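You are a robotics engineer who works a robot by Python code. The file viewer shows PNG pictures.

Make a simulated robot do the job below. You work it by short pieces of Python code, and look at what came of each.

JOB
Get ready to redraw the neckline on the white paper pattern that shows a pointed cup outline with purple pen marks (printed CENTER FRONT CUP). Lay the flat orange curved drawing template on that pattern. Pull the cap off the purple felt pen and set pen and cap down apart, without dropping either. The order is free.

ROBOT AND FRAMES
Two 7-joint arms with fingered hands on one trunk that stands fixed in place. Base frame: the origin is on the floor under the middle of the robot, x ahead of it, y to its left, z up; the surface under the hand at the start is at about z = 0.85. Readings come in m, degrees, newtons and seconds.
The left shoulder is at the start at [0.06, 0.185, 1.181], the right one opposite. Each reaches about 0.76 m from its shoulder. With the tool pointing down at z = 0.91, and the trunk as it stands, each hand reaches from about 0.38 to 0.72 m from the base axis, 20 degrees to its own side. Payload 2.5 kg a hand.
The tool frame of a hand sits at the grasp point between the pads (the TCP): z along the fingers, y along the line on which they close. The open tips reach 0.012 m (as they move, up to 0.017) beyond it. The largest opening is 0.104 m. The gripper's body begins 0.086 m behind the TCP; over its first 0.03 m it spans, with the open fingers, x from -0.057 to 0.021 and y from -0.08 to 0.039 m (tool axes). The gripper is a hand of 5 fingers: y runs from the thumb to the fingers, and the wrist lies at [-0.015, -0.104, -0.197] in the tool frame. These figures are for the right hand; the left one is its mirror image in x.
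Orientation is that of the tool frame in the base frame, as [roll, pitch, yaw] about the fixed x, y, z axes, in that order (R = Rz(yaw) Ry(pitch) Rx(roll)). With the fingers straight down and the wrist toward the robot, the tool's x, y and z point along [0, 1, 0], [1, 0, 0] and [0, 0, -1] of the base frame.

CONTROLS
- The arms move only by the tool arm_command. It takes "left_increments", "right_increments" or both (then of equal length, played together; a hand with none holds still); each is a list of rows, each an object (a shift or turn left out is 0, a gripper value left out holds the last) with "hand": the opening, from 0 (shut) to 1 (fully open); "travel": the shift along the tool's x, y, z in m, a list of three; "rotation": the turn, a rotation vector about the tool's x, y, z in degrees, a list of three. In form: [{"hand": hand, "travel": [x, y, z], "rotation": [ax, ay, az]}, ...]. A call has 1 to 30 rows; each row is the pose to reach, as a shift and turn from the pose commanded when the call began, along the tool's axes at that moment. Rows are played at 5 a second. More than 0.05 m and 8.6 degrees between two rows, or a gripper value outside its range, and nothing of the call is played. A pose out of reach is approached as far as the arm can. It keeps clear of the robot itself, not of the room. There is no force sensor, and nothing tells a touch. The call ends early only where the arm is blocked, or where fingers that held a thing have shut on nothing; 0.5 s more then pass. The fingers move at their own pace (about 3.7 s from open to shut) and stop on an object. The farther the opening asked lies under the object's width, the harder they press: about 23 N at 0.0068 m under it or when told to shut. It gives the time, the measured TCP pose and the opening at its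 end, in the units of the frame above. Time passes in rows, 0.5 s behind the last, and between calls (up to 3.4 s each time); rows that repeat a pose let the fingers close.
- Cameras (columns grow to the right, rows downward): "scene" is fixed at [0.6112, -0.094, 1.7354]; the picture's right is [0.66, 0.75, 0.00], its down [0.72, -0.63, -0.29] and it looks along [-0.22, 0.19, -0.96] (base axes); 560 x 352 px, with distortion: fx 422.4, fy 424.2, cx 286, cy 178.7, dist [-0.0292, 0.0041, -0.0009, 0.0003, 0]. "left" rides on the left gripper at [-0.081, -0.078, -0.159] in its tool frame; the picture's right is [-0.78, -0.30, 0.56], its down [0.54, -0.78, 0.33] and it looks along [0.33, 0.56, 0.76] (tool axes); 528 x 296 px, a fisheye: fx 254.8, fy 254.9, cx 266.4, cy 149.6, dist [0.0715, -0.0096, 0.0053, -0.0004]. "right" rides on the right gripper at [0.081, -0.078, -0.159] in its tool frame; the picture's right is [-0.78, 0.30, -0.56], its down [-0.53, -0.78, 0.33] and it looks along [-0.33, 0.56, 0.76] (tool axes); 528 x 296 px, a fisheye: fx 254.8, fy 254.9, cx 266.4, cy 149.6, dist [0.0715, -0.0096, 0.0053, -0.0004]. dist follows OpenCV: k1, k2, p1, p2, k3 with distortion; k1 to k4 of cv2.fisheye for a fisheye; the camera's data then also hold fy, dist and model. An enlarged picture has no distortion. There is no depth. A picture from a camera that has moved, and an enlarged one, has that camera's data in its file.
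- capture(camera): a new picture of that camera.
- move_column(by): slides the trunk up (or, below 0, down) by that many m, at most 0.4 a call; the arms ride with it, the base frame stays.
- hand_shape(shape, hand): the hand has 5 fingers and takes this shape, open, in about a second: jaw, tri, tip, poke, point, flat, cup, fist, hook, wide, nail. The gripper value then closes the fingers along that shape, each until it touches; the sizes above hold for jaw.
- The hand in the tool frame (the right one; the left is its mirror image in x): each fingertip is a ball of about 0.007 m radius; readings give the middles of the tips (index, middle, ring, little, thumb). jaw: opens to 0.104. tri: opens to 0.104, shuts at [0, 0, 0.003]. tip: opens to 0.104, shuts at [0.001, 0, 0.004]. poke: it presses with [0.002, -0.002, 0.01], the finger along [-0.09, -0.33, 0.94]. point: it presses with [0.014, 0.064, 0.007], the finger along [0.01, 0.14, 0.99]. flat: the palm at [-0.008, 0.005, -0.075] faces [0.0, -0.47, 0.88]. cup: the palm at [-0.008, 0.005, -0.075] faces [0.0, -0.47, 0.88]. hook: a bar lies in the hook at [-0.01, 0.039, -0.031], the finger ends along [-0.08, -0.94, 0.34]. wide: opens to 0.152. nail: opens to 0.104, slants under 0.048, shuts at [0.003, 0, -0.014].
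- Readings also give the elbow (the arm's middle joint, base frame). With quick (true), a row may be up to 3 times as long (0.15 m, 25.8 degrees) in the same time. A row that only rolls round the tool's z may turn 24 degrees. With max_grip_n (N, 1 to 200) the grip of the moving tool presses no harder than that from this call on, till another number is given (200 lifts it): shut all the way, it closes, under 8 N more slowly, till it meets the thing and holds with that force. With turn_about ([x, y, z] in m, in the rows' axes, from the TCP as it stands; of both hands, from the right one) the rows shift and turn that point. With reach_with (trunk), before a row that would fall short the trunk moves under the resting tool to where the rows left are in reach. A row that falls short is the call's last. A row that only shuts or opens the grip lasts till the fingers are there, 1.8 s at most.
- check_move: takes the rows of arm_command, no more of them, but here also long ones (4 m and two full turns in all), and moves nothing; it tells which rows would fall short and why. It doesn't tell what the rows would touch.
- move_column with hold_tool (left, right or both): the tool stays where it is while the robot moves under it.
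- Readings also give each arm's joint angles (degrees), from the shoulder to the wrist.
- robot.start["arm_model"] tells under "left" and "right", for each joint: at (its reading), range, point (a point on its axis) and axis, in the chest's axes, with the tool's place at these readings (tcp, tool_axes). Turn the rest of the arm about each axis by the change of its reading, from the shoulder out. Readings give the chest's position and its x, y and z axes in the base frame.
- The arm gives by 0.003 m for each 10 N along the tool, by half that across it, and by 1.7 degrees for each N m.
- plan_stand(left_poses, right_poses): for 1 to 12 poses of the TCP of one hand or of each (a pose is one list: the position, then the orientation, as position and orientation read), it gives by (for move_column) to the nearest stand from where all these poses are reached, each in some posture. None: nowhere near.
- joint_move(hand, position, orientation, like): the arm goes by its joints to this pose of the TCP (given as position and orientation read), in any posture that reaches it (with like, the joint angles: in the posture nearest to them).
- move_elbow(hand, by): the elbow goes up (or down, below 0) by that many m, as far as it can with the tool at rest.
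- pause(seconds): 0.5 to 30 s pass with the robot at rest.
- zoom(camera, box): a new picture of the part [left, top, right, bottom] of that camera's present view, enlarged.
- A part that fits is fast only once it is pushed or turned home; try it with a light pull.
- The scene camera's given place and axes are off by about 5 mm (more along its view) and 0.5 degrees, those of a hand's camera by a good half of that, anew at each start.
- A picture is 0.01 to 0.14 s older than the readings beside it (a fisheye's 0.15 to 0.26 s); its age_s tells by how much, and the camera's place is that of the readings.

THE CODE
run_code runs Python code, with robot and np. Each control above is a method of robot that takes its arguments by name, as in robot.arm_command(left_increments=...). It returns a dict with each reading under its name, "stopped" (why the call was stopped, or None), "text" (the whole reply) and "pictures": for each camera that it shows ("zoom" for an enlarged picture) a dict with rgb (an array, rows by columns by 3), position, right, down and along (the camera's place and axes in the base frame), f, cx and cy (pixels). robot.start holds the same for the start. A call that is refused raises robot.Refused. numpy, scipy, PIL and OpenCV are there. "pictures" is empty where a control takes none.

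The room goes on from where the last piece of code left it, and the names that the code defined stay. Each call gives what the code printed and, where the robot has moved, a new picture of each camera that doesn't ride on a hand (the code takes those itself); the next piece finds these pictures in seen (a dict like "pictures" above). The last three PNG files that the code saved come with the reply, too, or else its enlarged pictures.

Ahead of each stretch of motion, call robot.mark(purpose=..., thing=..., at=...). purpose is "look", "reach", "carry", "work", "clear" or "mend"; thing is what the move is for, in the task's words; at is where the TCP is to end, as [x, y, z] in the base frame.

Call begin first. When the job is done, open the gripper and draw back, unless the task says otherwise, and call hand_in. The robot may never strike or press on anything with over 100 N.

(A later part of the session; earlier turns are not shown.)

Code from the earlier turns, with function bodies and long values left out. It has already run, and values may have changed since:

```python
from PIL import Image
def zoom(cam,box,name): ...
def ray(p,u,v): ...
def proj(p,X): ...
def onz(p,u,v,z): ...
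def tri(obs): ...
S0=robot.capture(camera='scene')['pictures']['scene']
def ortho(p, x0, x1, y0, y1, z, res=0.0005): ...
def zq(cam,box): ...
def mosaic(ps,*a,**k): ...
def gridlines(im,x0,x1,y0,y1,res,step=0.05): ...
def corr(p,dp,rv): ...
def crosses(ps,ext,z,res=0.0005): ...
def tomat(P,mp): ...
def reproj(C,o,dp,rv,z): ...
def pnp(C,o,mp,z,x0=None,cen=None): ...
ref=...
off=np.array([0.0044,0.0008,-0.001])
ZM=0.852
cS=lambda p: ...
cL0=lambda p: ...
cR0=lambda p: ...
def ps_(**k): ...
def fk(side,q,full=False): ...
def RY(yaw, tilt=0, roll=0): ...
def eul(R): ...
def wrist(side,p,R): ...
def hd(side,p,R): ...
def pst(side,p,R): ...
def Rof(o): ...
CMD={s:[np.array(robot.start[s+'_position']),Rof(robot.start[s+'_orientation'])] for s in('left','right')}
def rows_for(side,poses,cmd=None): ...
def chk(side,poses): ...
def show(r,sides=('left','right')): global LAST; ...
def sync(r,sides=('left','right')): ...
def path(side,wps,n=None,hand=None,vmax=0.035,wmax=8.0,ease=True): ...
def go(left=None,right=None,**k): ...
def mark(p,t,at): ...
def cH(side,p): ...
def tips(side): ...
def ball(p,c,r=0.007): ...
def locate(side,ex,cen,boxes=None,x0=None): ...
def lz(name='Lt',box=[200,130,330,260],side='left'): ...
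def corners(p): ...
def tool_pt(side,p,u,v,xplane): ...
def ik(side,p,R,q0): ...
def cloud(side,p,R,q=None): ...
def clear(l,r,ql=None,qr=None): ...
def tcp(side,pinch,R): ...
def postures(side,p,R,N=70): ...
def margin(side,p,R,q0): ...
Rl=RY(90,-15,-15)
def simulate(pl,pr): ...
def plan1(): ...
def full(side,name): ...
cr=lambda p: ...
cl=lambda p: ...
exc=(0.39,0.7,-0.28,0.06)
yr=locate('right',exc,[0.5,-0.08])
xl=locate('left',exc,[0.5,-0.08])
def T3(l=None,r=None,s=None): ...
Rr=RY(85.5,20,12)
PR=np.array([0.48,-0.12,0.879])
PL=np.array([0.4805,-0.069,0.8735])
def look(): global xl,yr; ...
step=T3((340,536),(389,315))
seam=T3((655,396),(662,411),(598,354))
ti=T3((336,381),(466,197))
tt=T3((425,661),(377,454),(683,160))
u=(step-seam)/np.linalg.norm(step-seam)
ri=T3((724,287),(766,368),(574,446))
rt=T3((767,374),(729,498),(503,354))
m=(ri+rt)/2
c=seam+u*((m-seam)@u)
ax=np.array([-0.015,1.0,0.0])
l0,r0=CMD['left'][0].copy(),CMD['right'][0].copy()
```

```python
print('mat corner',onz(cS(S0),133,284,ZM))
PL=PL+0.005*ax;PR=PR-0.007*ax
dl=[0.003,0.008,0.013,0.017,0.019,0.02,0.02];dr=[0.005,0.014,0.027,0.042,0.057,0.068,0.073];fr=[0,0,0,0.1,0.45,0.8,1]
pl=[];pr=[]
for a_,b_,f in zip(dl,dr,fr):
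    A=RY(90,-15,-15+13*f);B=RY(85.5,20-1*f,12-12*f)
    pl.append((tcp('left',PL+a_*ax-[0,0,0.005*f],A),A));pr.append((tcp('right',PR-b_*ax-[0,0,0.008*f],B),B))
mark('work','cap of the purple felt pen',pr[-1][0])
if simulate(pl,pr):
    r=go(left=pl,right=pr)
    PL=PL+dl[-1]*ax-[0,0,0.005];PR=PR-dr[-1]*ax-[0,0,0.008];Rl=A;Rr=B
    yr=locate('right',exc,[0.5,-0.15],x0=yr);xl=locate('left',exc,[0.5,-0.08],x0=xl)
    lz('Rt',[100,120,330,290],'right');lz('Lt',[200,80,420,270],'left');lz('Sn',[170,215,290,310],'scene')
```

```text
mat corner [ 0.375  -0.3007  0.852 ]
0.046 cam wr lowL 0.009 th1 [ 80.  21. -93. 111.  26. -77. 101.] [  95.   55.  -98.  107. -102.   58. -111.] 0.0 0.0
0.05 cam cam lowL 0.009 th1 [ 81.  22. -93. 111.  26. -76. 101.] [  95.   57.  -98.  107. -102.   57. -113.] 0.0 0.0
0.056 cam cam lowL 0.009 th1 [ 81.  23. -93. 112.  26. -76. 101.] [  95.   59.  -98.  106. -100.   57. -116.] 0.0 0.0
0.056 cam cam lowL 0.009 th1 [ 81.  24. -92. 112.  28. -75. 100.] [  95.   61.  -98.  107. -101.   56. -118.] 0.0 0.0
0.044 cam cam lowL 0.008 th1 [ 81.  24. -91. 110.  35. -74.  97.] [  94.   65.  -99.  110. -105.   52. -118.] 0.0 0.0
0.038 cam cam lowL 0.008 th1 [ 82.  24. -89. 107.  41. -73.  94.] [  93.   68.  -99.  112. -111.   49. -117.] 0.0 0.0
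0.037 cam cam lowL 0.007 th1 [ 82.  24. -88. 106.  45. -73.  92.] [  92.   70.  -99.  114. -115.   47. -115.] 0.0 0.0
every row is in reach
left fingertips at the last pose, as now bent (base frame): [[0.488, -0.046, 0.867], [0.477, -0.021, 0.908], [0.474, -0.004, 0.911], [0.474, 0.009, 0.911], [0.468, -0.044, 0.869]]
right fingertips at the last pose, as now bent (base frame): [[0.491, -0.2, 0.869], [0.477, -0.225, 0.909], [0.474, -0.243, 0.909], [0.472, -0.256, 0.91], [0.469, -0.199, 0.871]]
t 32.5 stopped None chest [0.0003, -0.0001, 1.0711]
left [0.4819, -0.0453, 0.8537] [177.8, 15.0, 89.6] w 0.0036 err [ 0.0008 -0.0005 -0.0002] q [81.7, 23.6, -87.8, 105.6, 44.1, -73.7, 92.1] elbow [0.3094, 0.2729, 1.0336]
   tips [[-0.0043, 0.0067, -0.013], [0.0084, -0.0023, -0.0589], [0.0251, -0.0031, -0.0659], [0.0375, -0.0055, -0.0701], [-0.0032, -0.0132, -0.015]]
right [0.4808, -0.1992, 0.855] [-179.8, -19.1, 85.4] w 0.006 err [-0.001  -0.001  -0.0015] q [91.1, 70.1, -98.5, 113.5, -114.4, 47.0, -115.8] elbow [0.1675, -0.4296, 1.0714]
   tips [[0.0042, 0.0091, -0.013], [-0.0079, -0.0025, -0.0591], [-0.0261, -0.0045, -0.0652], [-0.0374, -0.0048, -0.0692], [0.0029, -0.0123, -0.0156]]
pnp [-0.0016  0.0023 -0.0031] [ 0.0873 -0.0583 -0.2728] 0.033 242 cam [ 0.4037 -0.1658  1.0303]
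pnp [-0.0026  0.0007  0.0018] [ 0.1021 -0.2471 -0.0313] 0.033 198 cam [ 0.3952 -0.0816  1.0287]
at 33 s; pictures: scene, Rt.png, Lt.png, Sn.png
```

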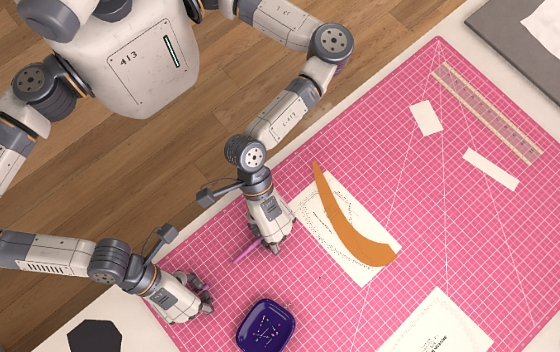

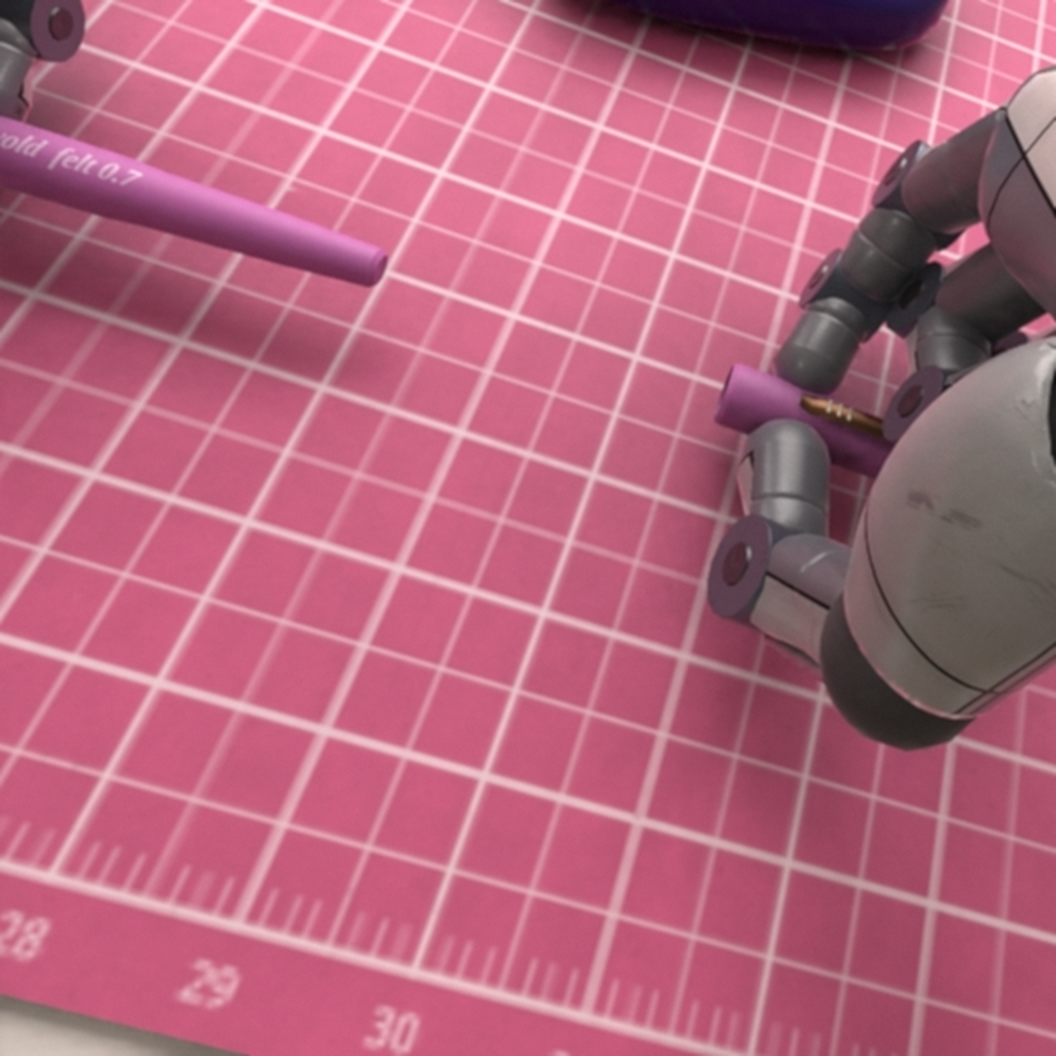

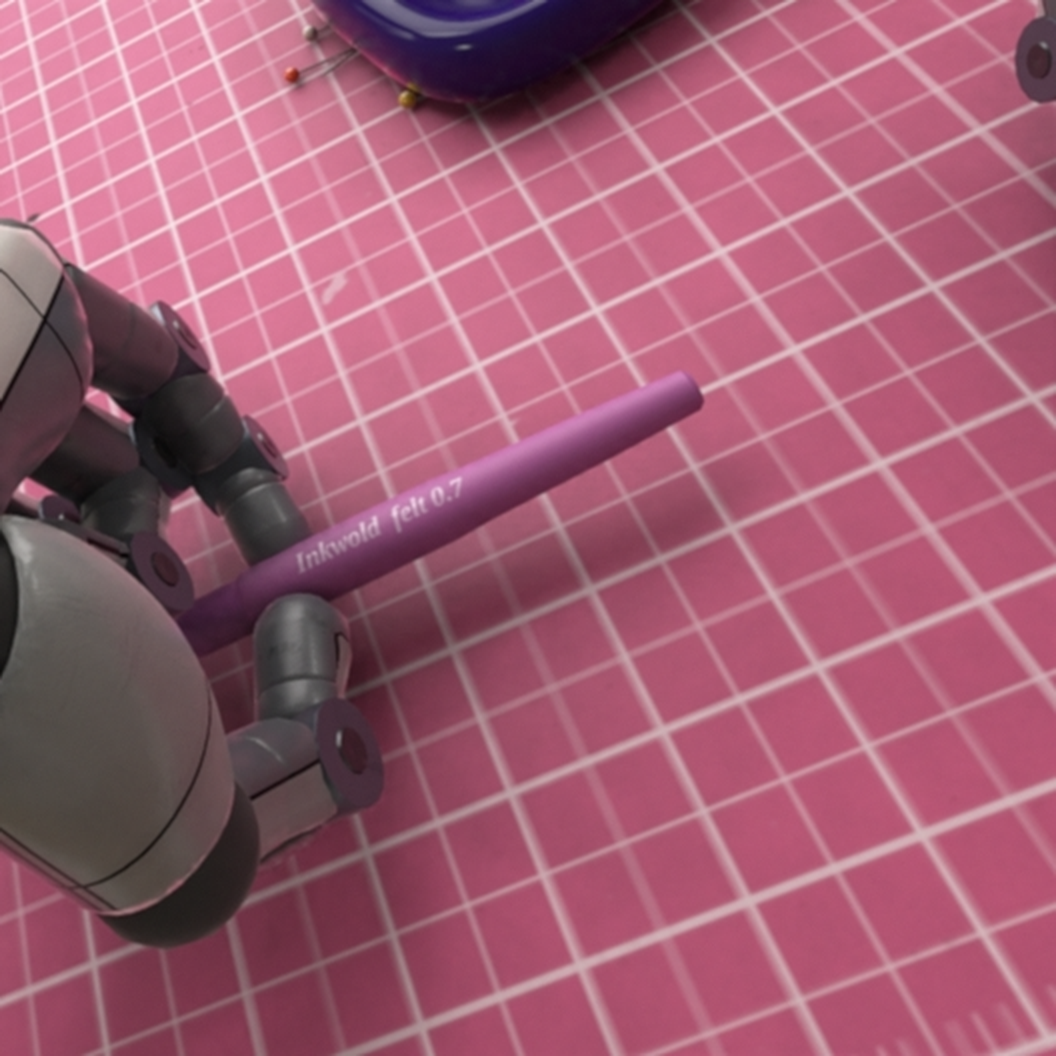

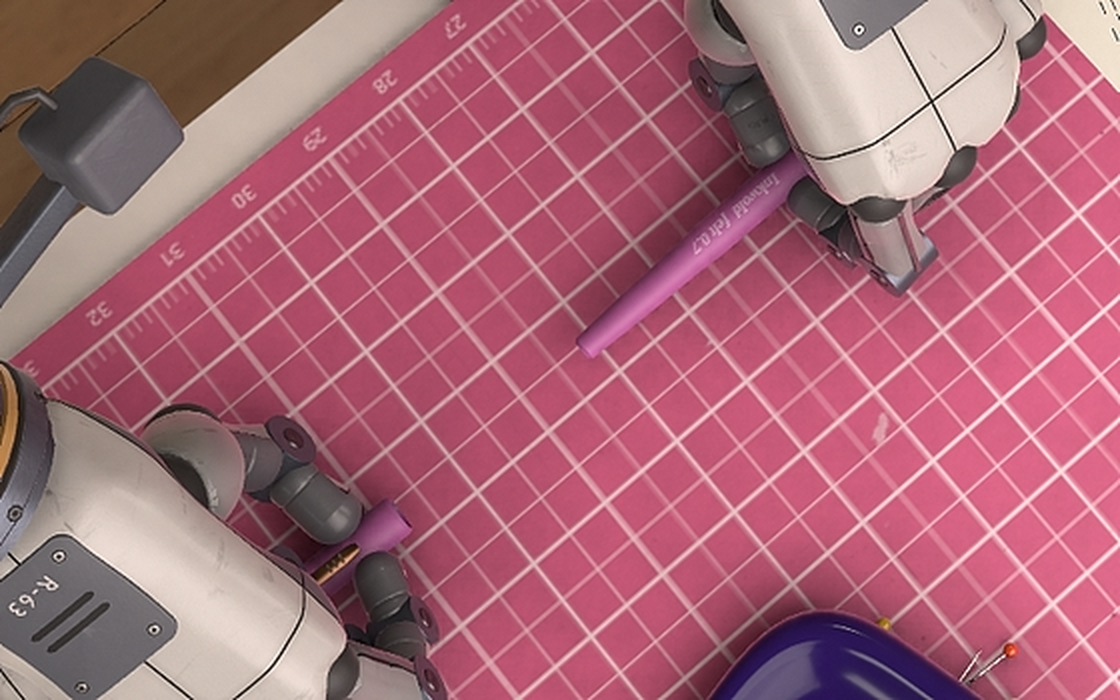

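```python
T3((693,388),(377,267),(585,351));T3(None,(729,393),(402,516))
Rl2=RY(90,-15,0);Rr2=RY(85.5,19,0)
PL2=np.array([PL[0],PL[1],0.8598]);PR2=np.array([PR[0],PR[1]-0.015,0.8605])
mark('carry','purple felt pen and its cap',tcp('left',PL2,Rl2))
pl=[(tcp('left',PL+(PL2-PL)*f,Rl2),Rl2) for f in(0.3,0.6,0.85,1)]
pr=[(tcp('right',PR+(PR2-PR)*np.array([1,g,f]),Rr2),Rr2) for f,g in((0.2,0.55),(0.5,0.95),(0.8,1),(1,1))]
r=go(left=pl,right=pr)
PL,PR,Rl,Rr=PL2,PR2,Rl2,Rr2
def look2():
    global yr,xl
    yr=locate('right',exc,[0.5,-0.15],x0=yr);xl=locate('left',exc,[0.5,-0.08],x0=xl)
    lz('Rt',[80,120,330,290],'right');lz('Lt',[200,80,420,270],'left');lz('Sn',[170,215,290,320],'scene')
look2()
```

```text
[ 0.479  -0.1176  0.8695] [0.0001 0.0001 0.0001]
[ 0.48   -0.1837  0.8642] [0.0001 0.0001]
t 33.5 stopped None chest [0.0, 0.0, 1.0707]
left [0.4802, -0.0454, 0.8462] [179.9, 15.2, 90.1] w 0.0035 err [-0.0004 -0.0006  0.001 ] q [82.0, 23.4, -88.6, 104.1, 46.3, -72.3, 91.6] elbow [0.3104, 0.2757, 1.0347]
   tips [[-0.0043, 0.0067, -0.013], [0.0084, -0.0023, -0.0589], [0.0251, -0.0031, -0.0659], [0.0375, -0.0055, -0.0701], [-0.0012, -0.013, -0.0153]]
right [0.4805, -0.2124, 0.8467] [-180.0, -19.1, 85.6] w 0.0063 err [-0.0013  0.0008  0.0007] q [89.9, 71.8, -98.9, 111.9, -113.2, 44.6, -119.1] elbow [0.1613, -0.4354, 1.0672]
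   tips [[0.0041, 0.0094, -0.0141], [-0.0079, -0.0025, -0.0591], [-0.0261, -0.0045, -0.0652], [-0.0374, -0.0048, -0.0692], [0.0029, -0.0123, -0.0156]]
pnp [-0.0014  0.0014 -0.0007] [ 0.101   0.0044 -0.2463] 0.032 249 cam [ 0.4037 -0.1818  1.023 ]
pnp [-0.001   0.0007  0.0021] [ 0.2043  0.0762 -0.1501] 0.029 194 cam [ 0.4007 -0.0814  1.0251]
at 34 s; pictures: scene, Rt.png, Lt.png, Sn.png
```

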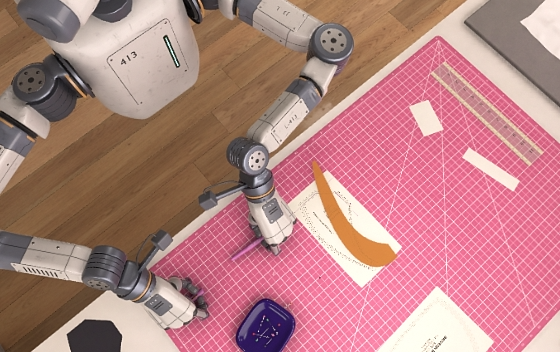

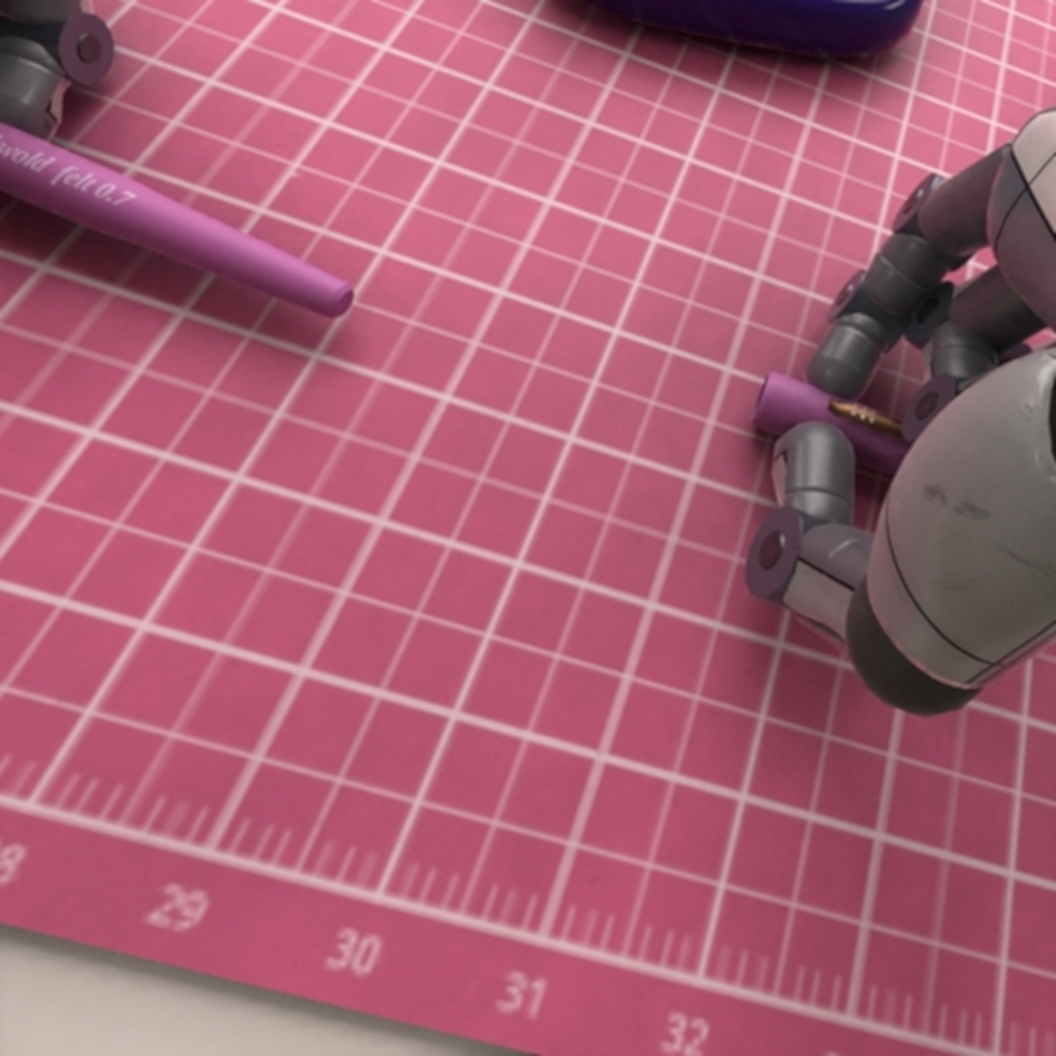

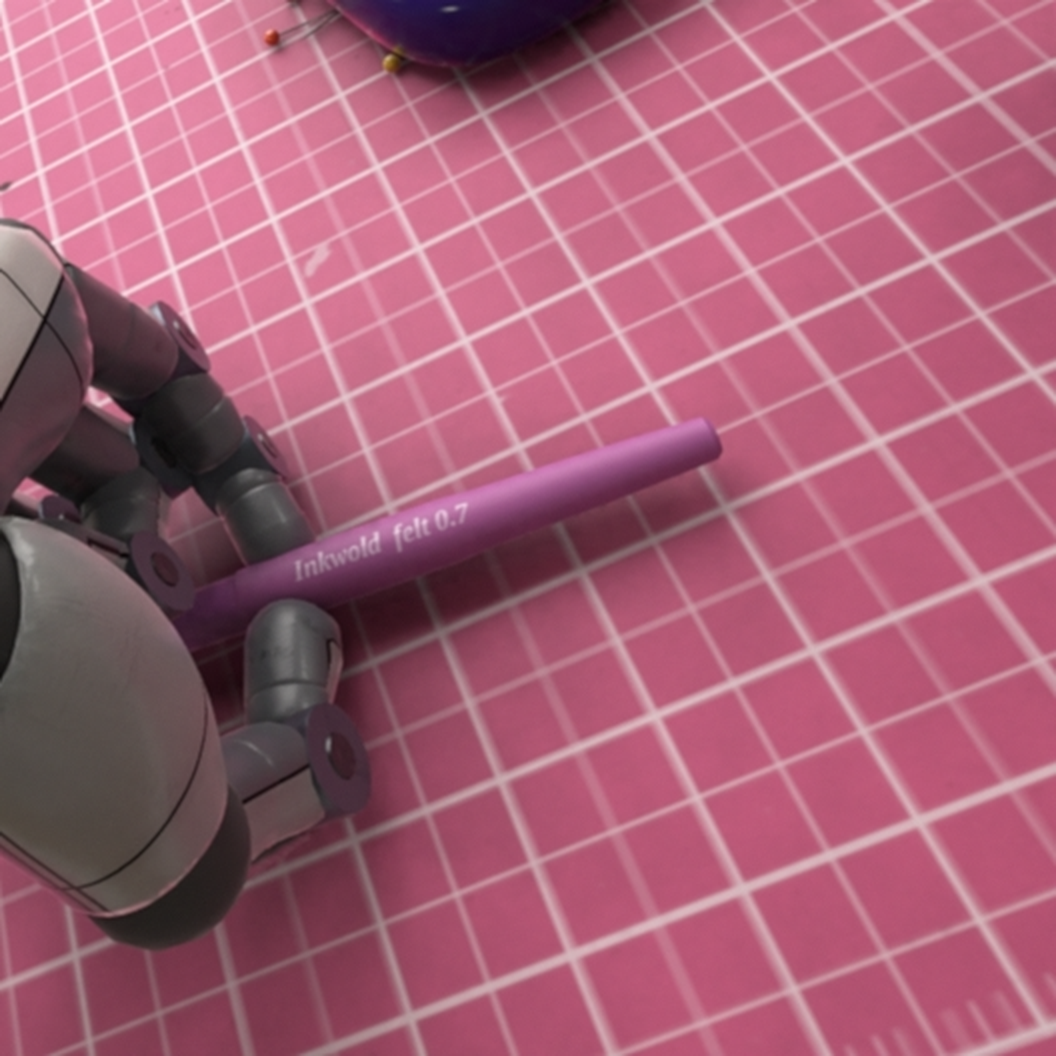

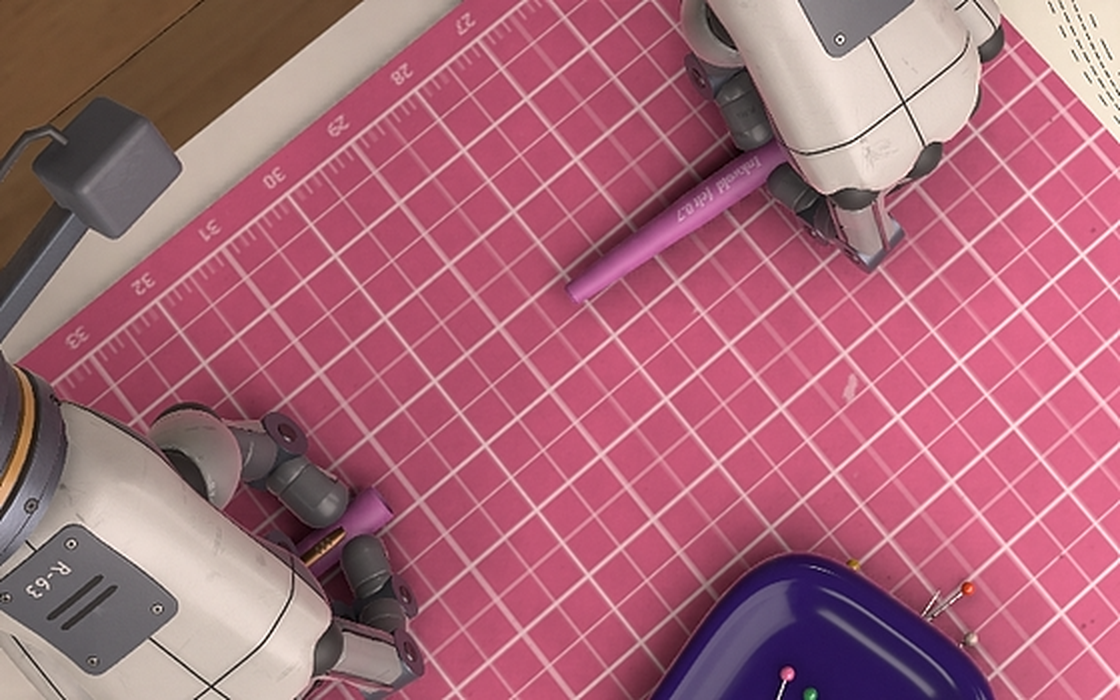

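```python
T3((712,438),(343,300),(571,295));T3(None,(765,402),(383,504))
mark('clear','purple felt pen and its cap',CMD['left'][0]+[0,0.06,0.12])
hs=[0.008,0.012,0.016,0.020]
r=go(left=[(CMD['left'][0],Rl,h/0.104) for h in hs],right=[(CMD['right'][0],Rr,(h+0.002)/0.104) for h in hs])
look2()
```

```text
[ 0.47   -0.1164  0.8609] [0.0003 0.0003 0.0001]
[ 0.4804 -0.1996  0.8551] [0.0004 0.0004]
t 35.4 stopped None chest [0.0, 0.0, 1.0706]
left [0.4783, -0.0452, 0.8453] [-180.0, 15.1, 90.0] w 0.0211 err [-0.0023 -0.0004  0.0001] q [82.0, 23.4, -88.7, 104.0, 46.5, -72.3, 91.4] elbow [0.3104, 0.2757, 1.0347]
   tips [[-0.0029, 0.0131, -0.0152], [0.0083, -0.0039, -0.0489], [0.0255, -0.0065, -0.0581], [0.0357, -0.0082, -0.0636], [-0.0033, -0.0173, -0.0166]]
right [0.4802, -0.2123, 0.8462] [-179.9, -19.1, 85.5] w 0.0276 err [-0.0016  0.0009  0.0002] q [89.9, 71.8, -98.9, 112.0, -113.2, 44.7, -119.1] elbow [0.1613, -0.4354, 1.0672]
   tips [[0.0021, 0.0199, -0.0133], [-0.0079, -0.0038, -0.0492], [-0.0256, -0.0081, -0.0561], [-0.0361, -0.0077, -0.0631], [0.0025, -0.0223, -0.0164]]
pnp [-0.0016  0.0015 -0.0022] [ 0.1107 -0.1021 -0.2506] 0.031 230 cam [ 0.4035 -0.1815  1.0212]
pnp [-0.0023  0.0017  0.0039] [ 0.0359 -0.0581 -0.1422] 0.03 183 cam [ 0.4008 -0.0812  1.025 ]
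at 35 s; pictures: scene, Rt.png, Lt.png, Sn.png
```

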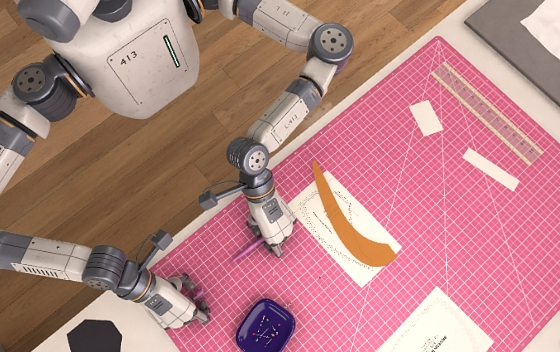

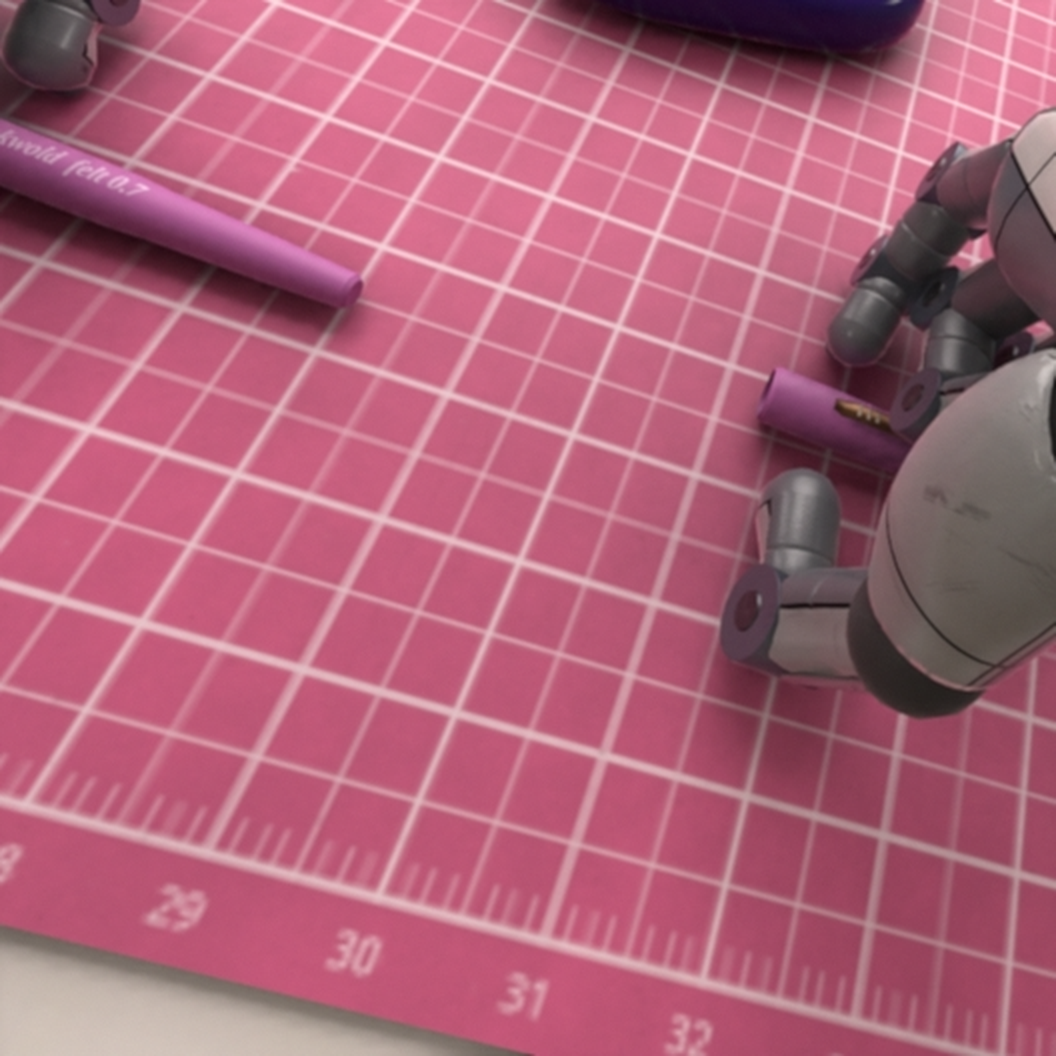

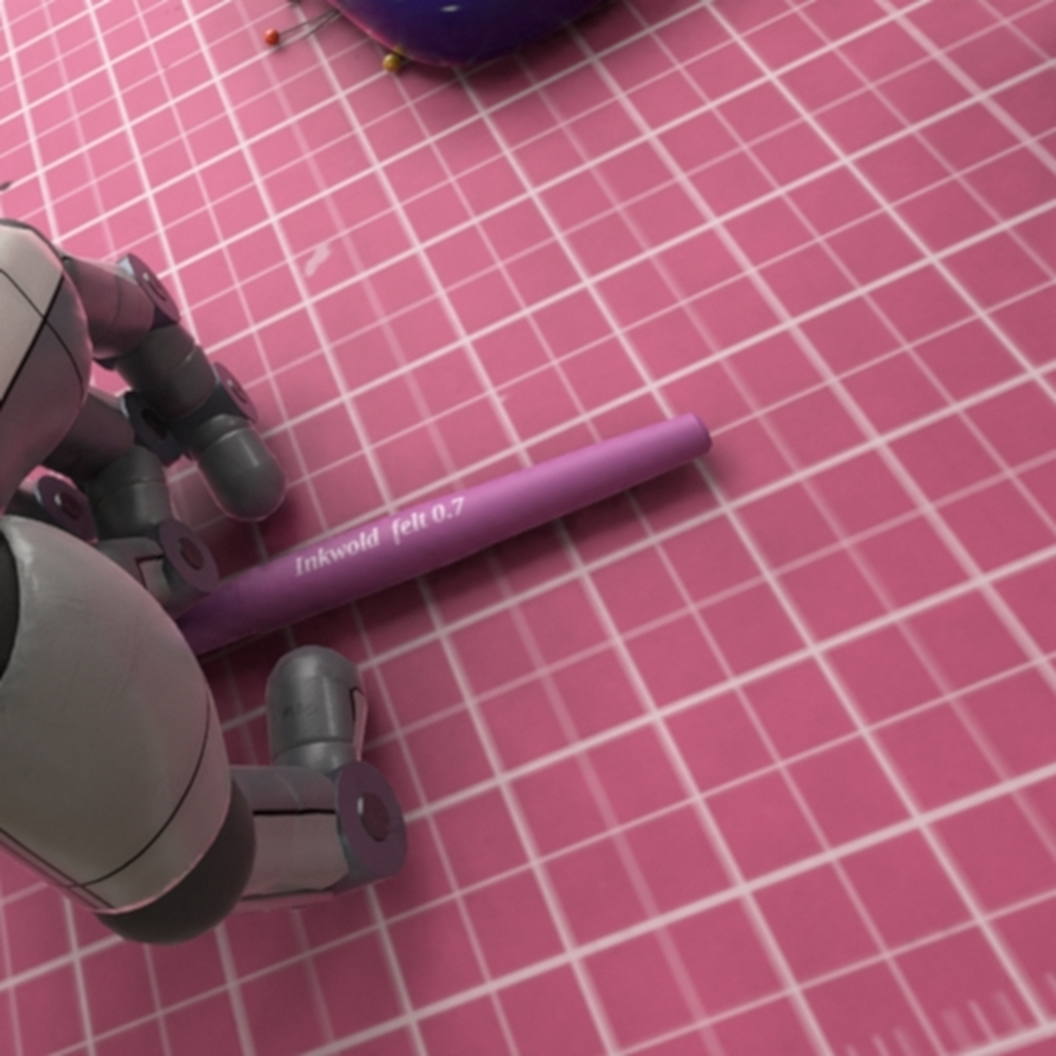

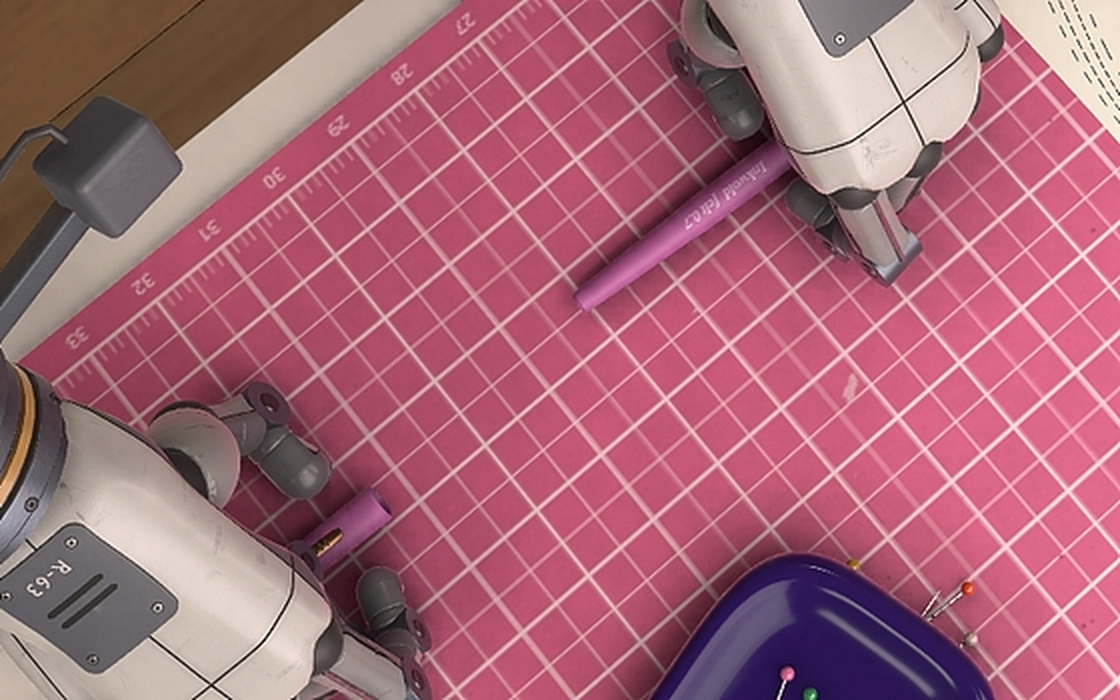

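```python
l0,r0=CMD['left'][0].copy(),CMD['right'][0].copy()
dz=[0.008,0.024,0.05,0.08,0.108,0.128,0.14,0.145];f=[0,0,0.06,0.25,0.52,0.78,0.94,1];hh=[0.25,0.35,1,1,1,1,1,1]
pl=[(l0+[-0.02*a_,0.07*a_,z_],Rl,h) for z_,a_,h in zip(dz,f,hh)]
pr=[(r0+[-0.04*a_,-0.04*a_,z_],Rr,max(h,0.3)) for z_,a_,h in zip(dz,f,hh)]
mark('clear','purple felt pen and its cap',pl[-1][0])
if simulate(pl,pr):
    r=go(left=pl,right=pr)
    S1=robot.capture(camera='scene')['pictures']['scene']
    SZ1=[S1]+[zq('scene',[u,v,u+128,v+80]) for u in (100,200,310,420) for v in (50,120,190,260)]
    e5=(0.35,0.80,-0.32,0.48)
    Image.fromarray(gridlines(mosaic([cS(p) for p in SZ1],*e5,ZM),*e5,0.0005)).save('final.png')
    full('left','l1');full('right','r1')
```

```text
0.052 cam cam lowL 0.007 th1 [ 83.  23. -88. 104.  48. -73.  91.] [  91.   72.  -98.  112. -112.   46. -119.] 0.0 0.0
0.052 cam cam lowL 0.023 th1 [ 85.  23. -87. 104.  50. -74.  90.] [  93.   72.  -97.  113. -110.   48. -121.] 0.0 0.0
0.058 cam cam lowL 0.049 th1 [ 87.  24. -85. 105.  54. -76.  89.] [  96.   73.  -95.  113. -106.   52. -123.] 0.0 0.0
0.079 cam cam lowL 0.079 th1 [ 91.  27. -82. 107.  58. -79.  87.] [  99.   75.  -93.  114. -101.   57. -126.] 0.0 0.0
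0.109 cam cam lowL 0.107 th1 [ 93.  30. -79. 110.  63. -81.  85.] [ 103.   77.  -90.  114.  -96.   61. -129.] 0.0 0.0
0.138 cam cam lowL 0.127 th1 [ 95.  34. -77. 111.  66. -82.  82.] [ 105.   80.  -88.  115.  -93.   65. -132.] 0.0 0.0
0.156 cam cam lowL 0.139 th1 [ 97.  36. -76. 112.  69. -83.  81.] [ 107.   81.  -87.  114.  -91.   67. -133.] 0.0 0.0
0.162 cam cam lowL 0.144 th1 [ 97.  37. -75. 112.  70. -84.  80.] [ 108.   81.  -87.  114.  -90.   68. -134.] 0.0 0.0
every row is in reach
left fingertips at the last pose, as now bent (base frame): [[0.474, 0.026, 1.005], [0.457, 0.046, 1.036], [0.454, 0.064, 1.039], [0.453, 0.076, 1.041], [0.444, 0.026, 1.006]]
right fingertips at the last pose, as now bent (base frame): [[0.461, -0.258, 1.004], [0.436, -0.277, 1.034], [0.43, -0.295, 1.035], [0.429, -0.307, 1.038], [0.421, -0.254, 1.006]]
t 37.5 stopped None chest [0.0003, -0.0001, 1.0705]
left [0.4612, 0.0255, 0.9903] [-180.0, 15.2, 90.0] w 0.1002 err [0.0006 0.0003 0.0001] q [97.0, 36.9, -74.9, 112.5, 69.6, -83.6, 80.5] elbow [0.2852, 0.3298, 1.1027]
   tips [[-0.0006, 0.0579, 0.0019], [0.0081, -0.0038, -0.0471], [0.0251, -0.0064, -0.0564], [0.0358, -0.0079, -0.0623], [-0.001, -0.0595, 0.002]]
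right [0.4423, -0.2529, 0.9898] [-179.9, -18.9, 85.3] w 0.0952 err [ 0.0005  0.0003 -0.0012] q [108.7, 81.0, -88.0, 114.2, -89.9, 68.0, -133.5] elbow [0.1203, -0.4482, 1.0912]
   tips [[-0.0001, 0.0579, 0.0023], [-0.0083, -0.004, -0.0473], [-0.0252, -0.0069, -0.0554], [-0.0375, -0.0072, -0.0621], [0.0, -0.0589, 0.0022]]
at 43 s; pictures: scene, final.png, l1.png, r1.png
```

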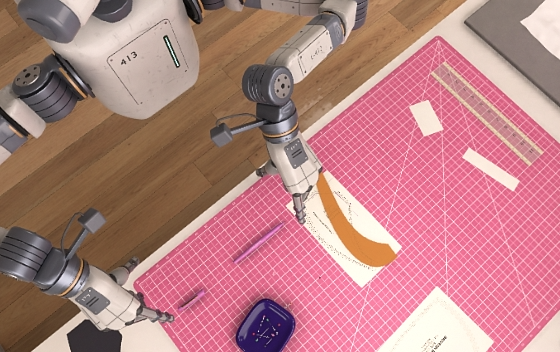

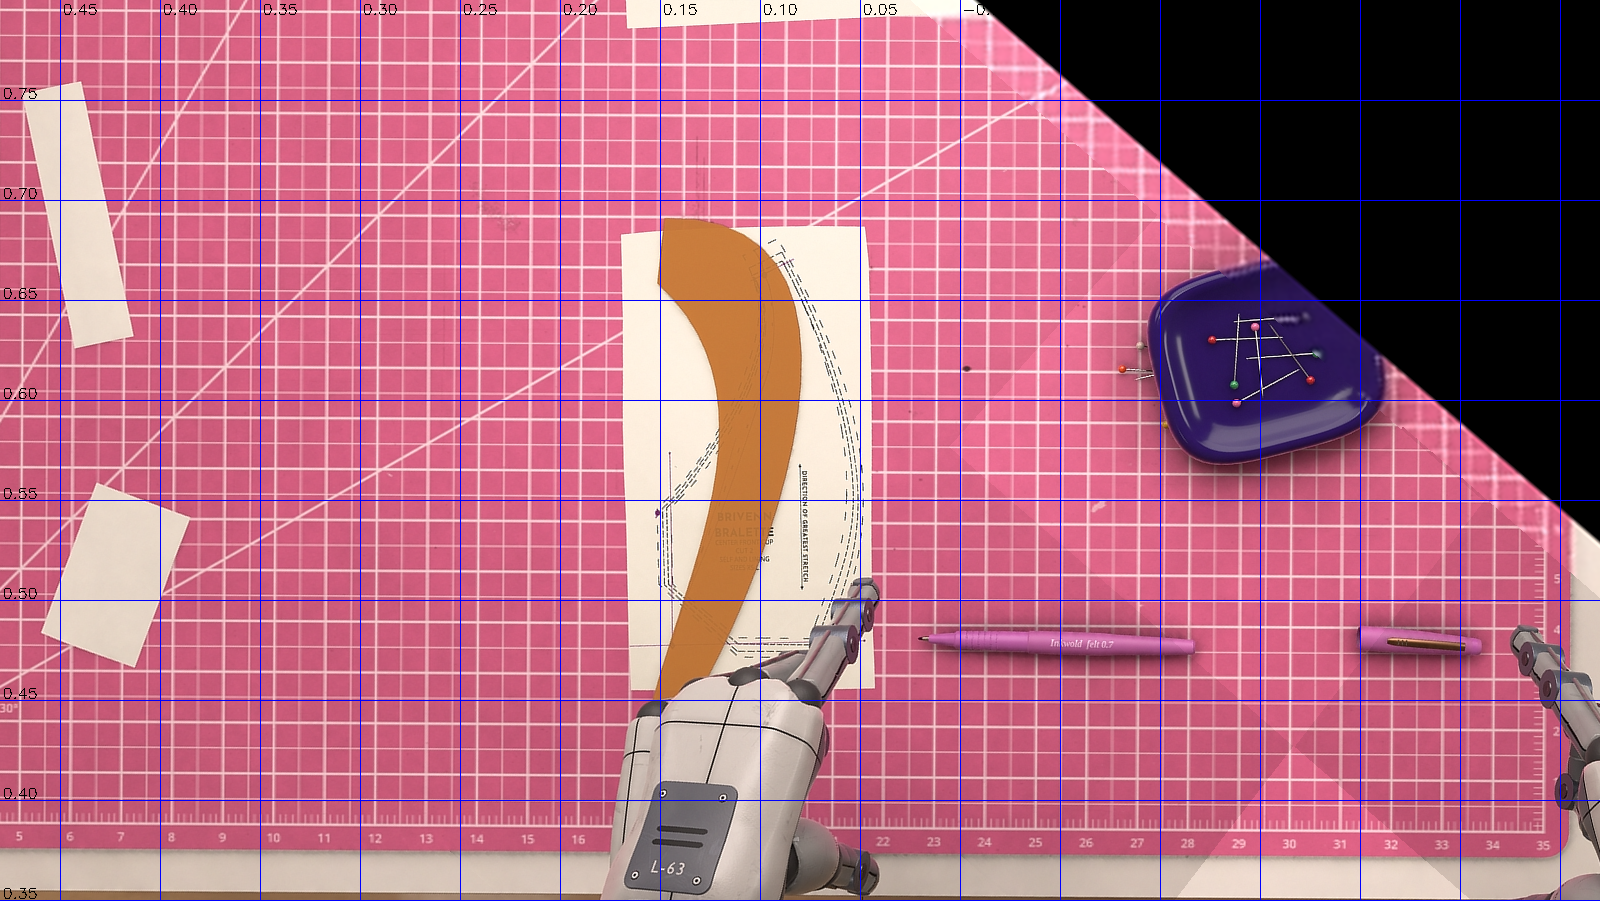

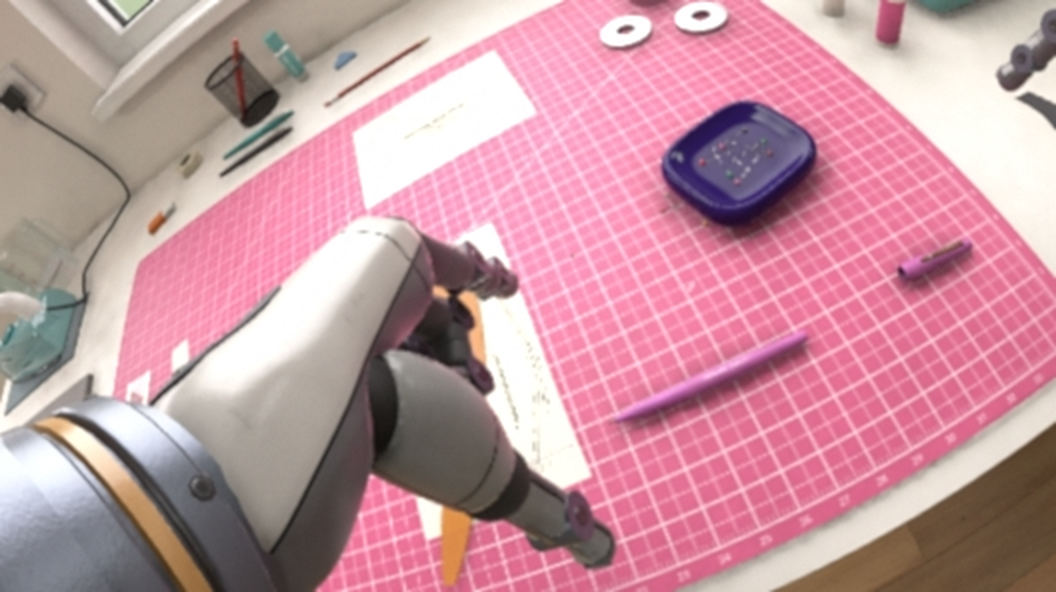

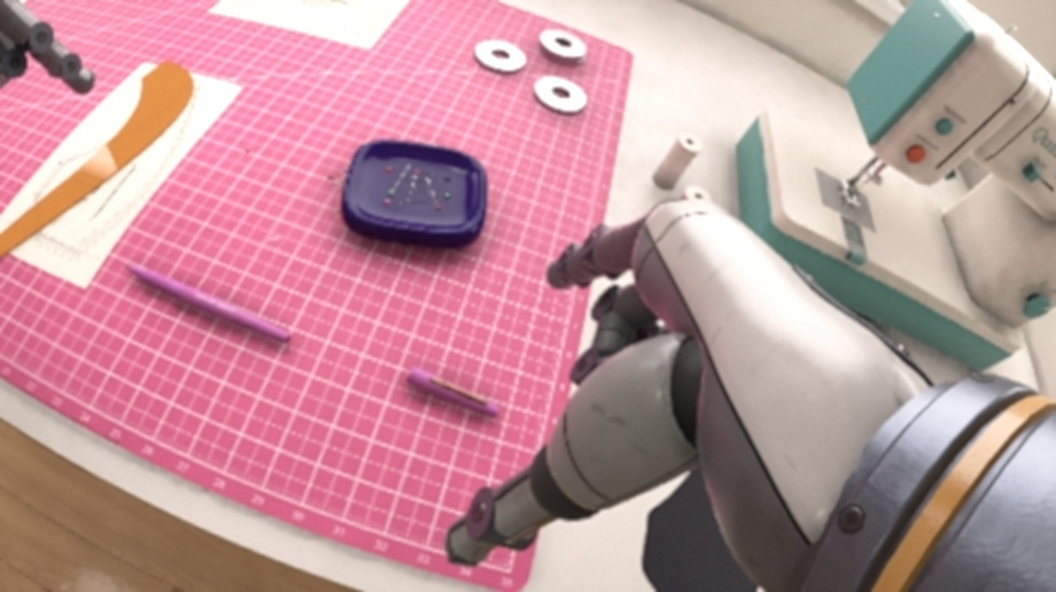

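```python
e6=(0.44,0.52,-0.28,0.04)
A=mosaic([cS(p) for p in SZ1],*e6,ZM,res=0.00025)
B=mosaic([cS(seen['scene'])]+[cS(zq('scene',b)) for b in([160,260,250,320],[215,210,305,275])],*e6,ZM,res=0.00025)
Image.fromarray(np.vstack([gridlines(i,*e6,0.00025,0.02) for i in(A,B)])).save('cmp.png')
print('pattern dot B now', 0.80-513*0.0005, 0.48-657.5*0.0005,'was',ref['dotB']+off)
```

```text
pattern dot B now 0.5435000000000001 0.15125 was [0.5451 0.1547 0.852 ]
at 45 s; pictures: cmp.png
```

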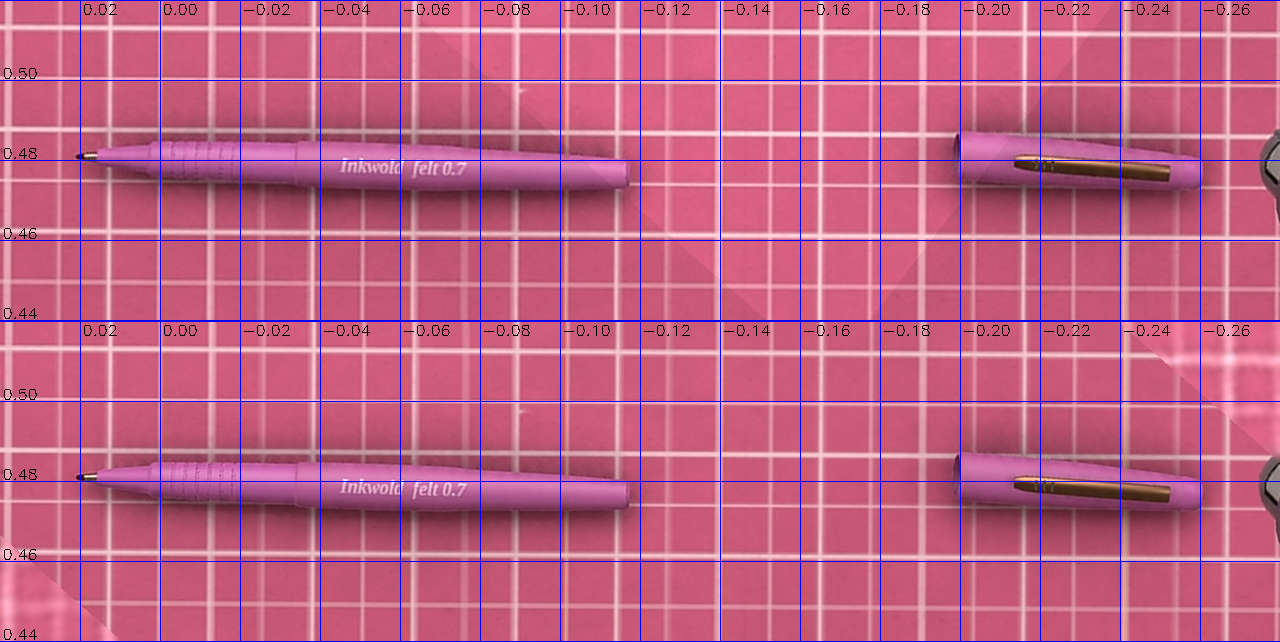

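Request:
hand_in()

```text
Handed in.
```

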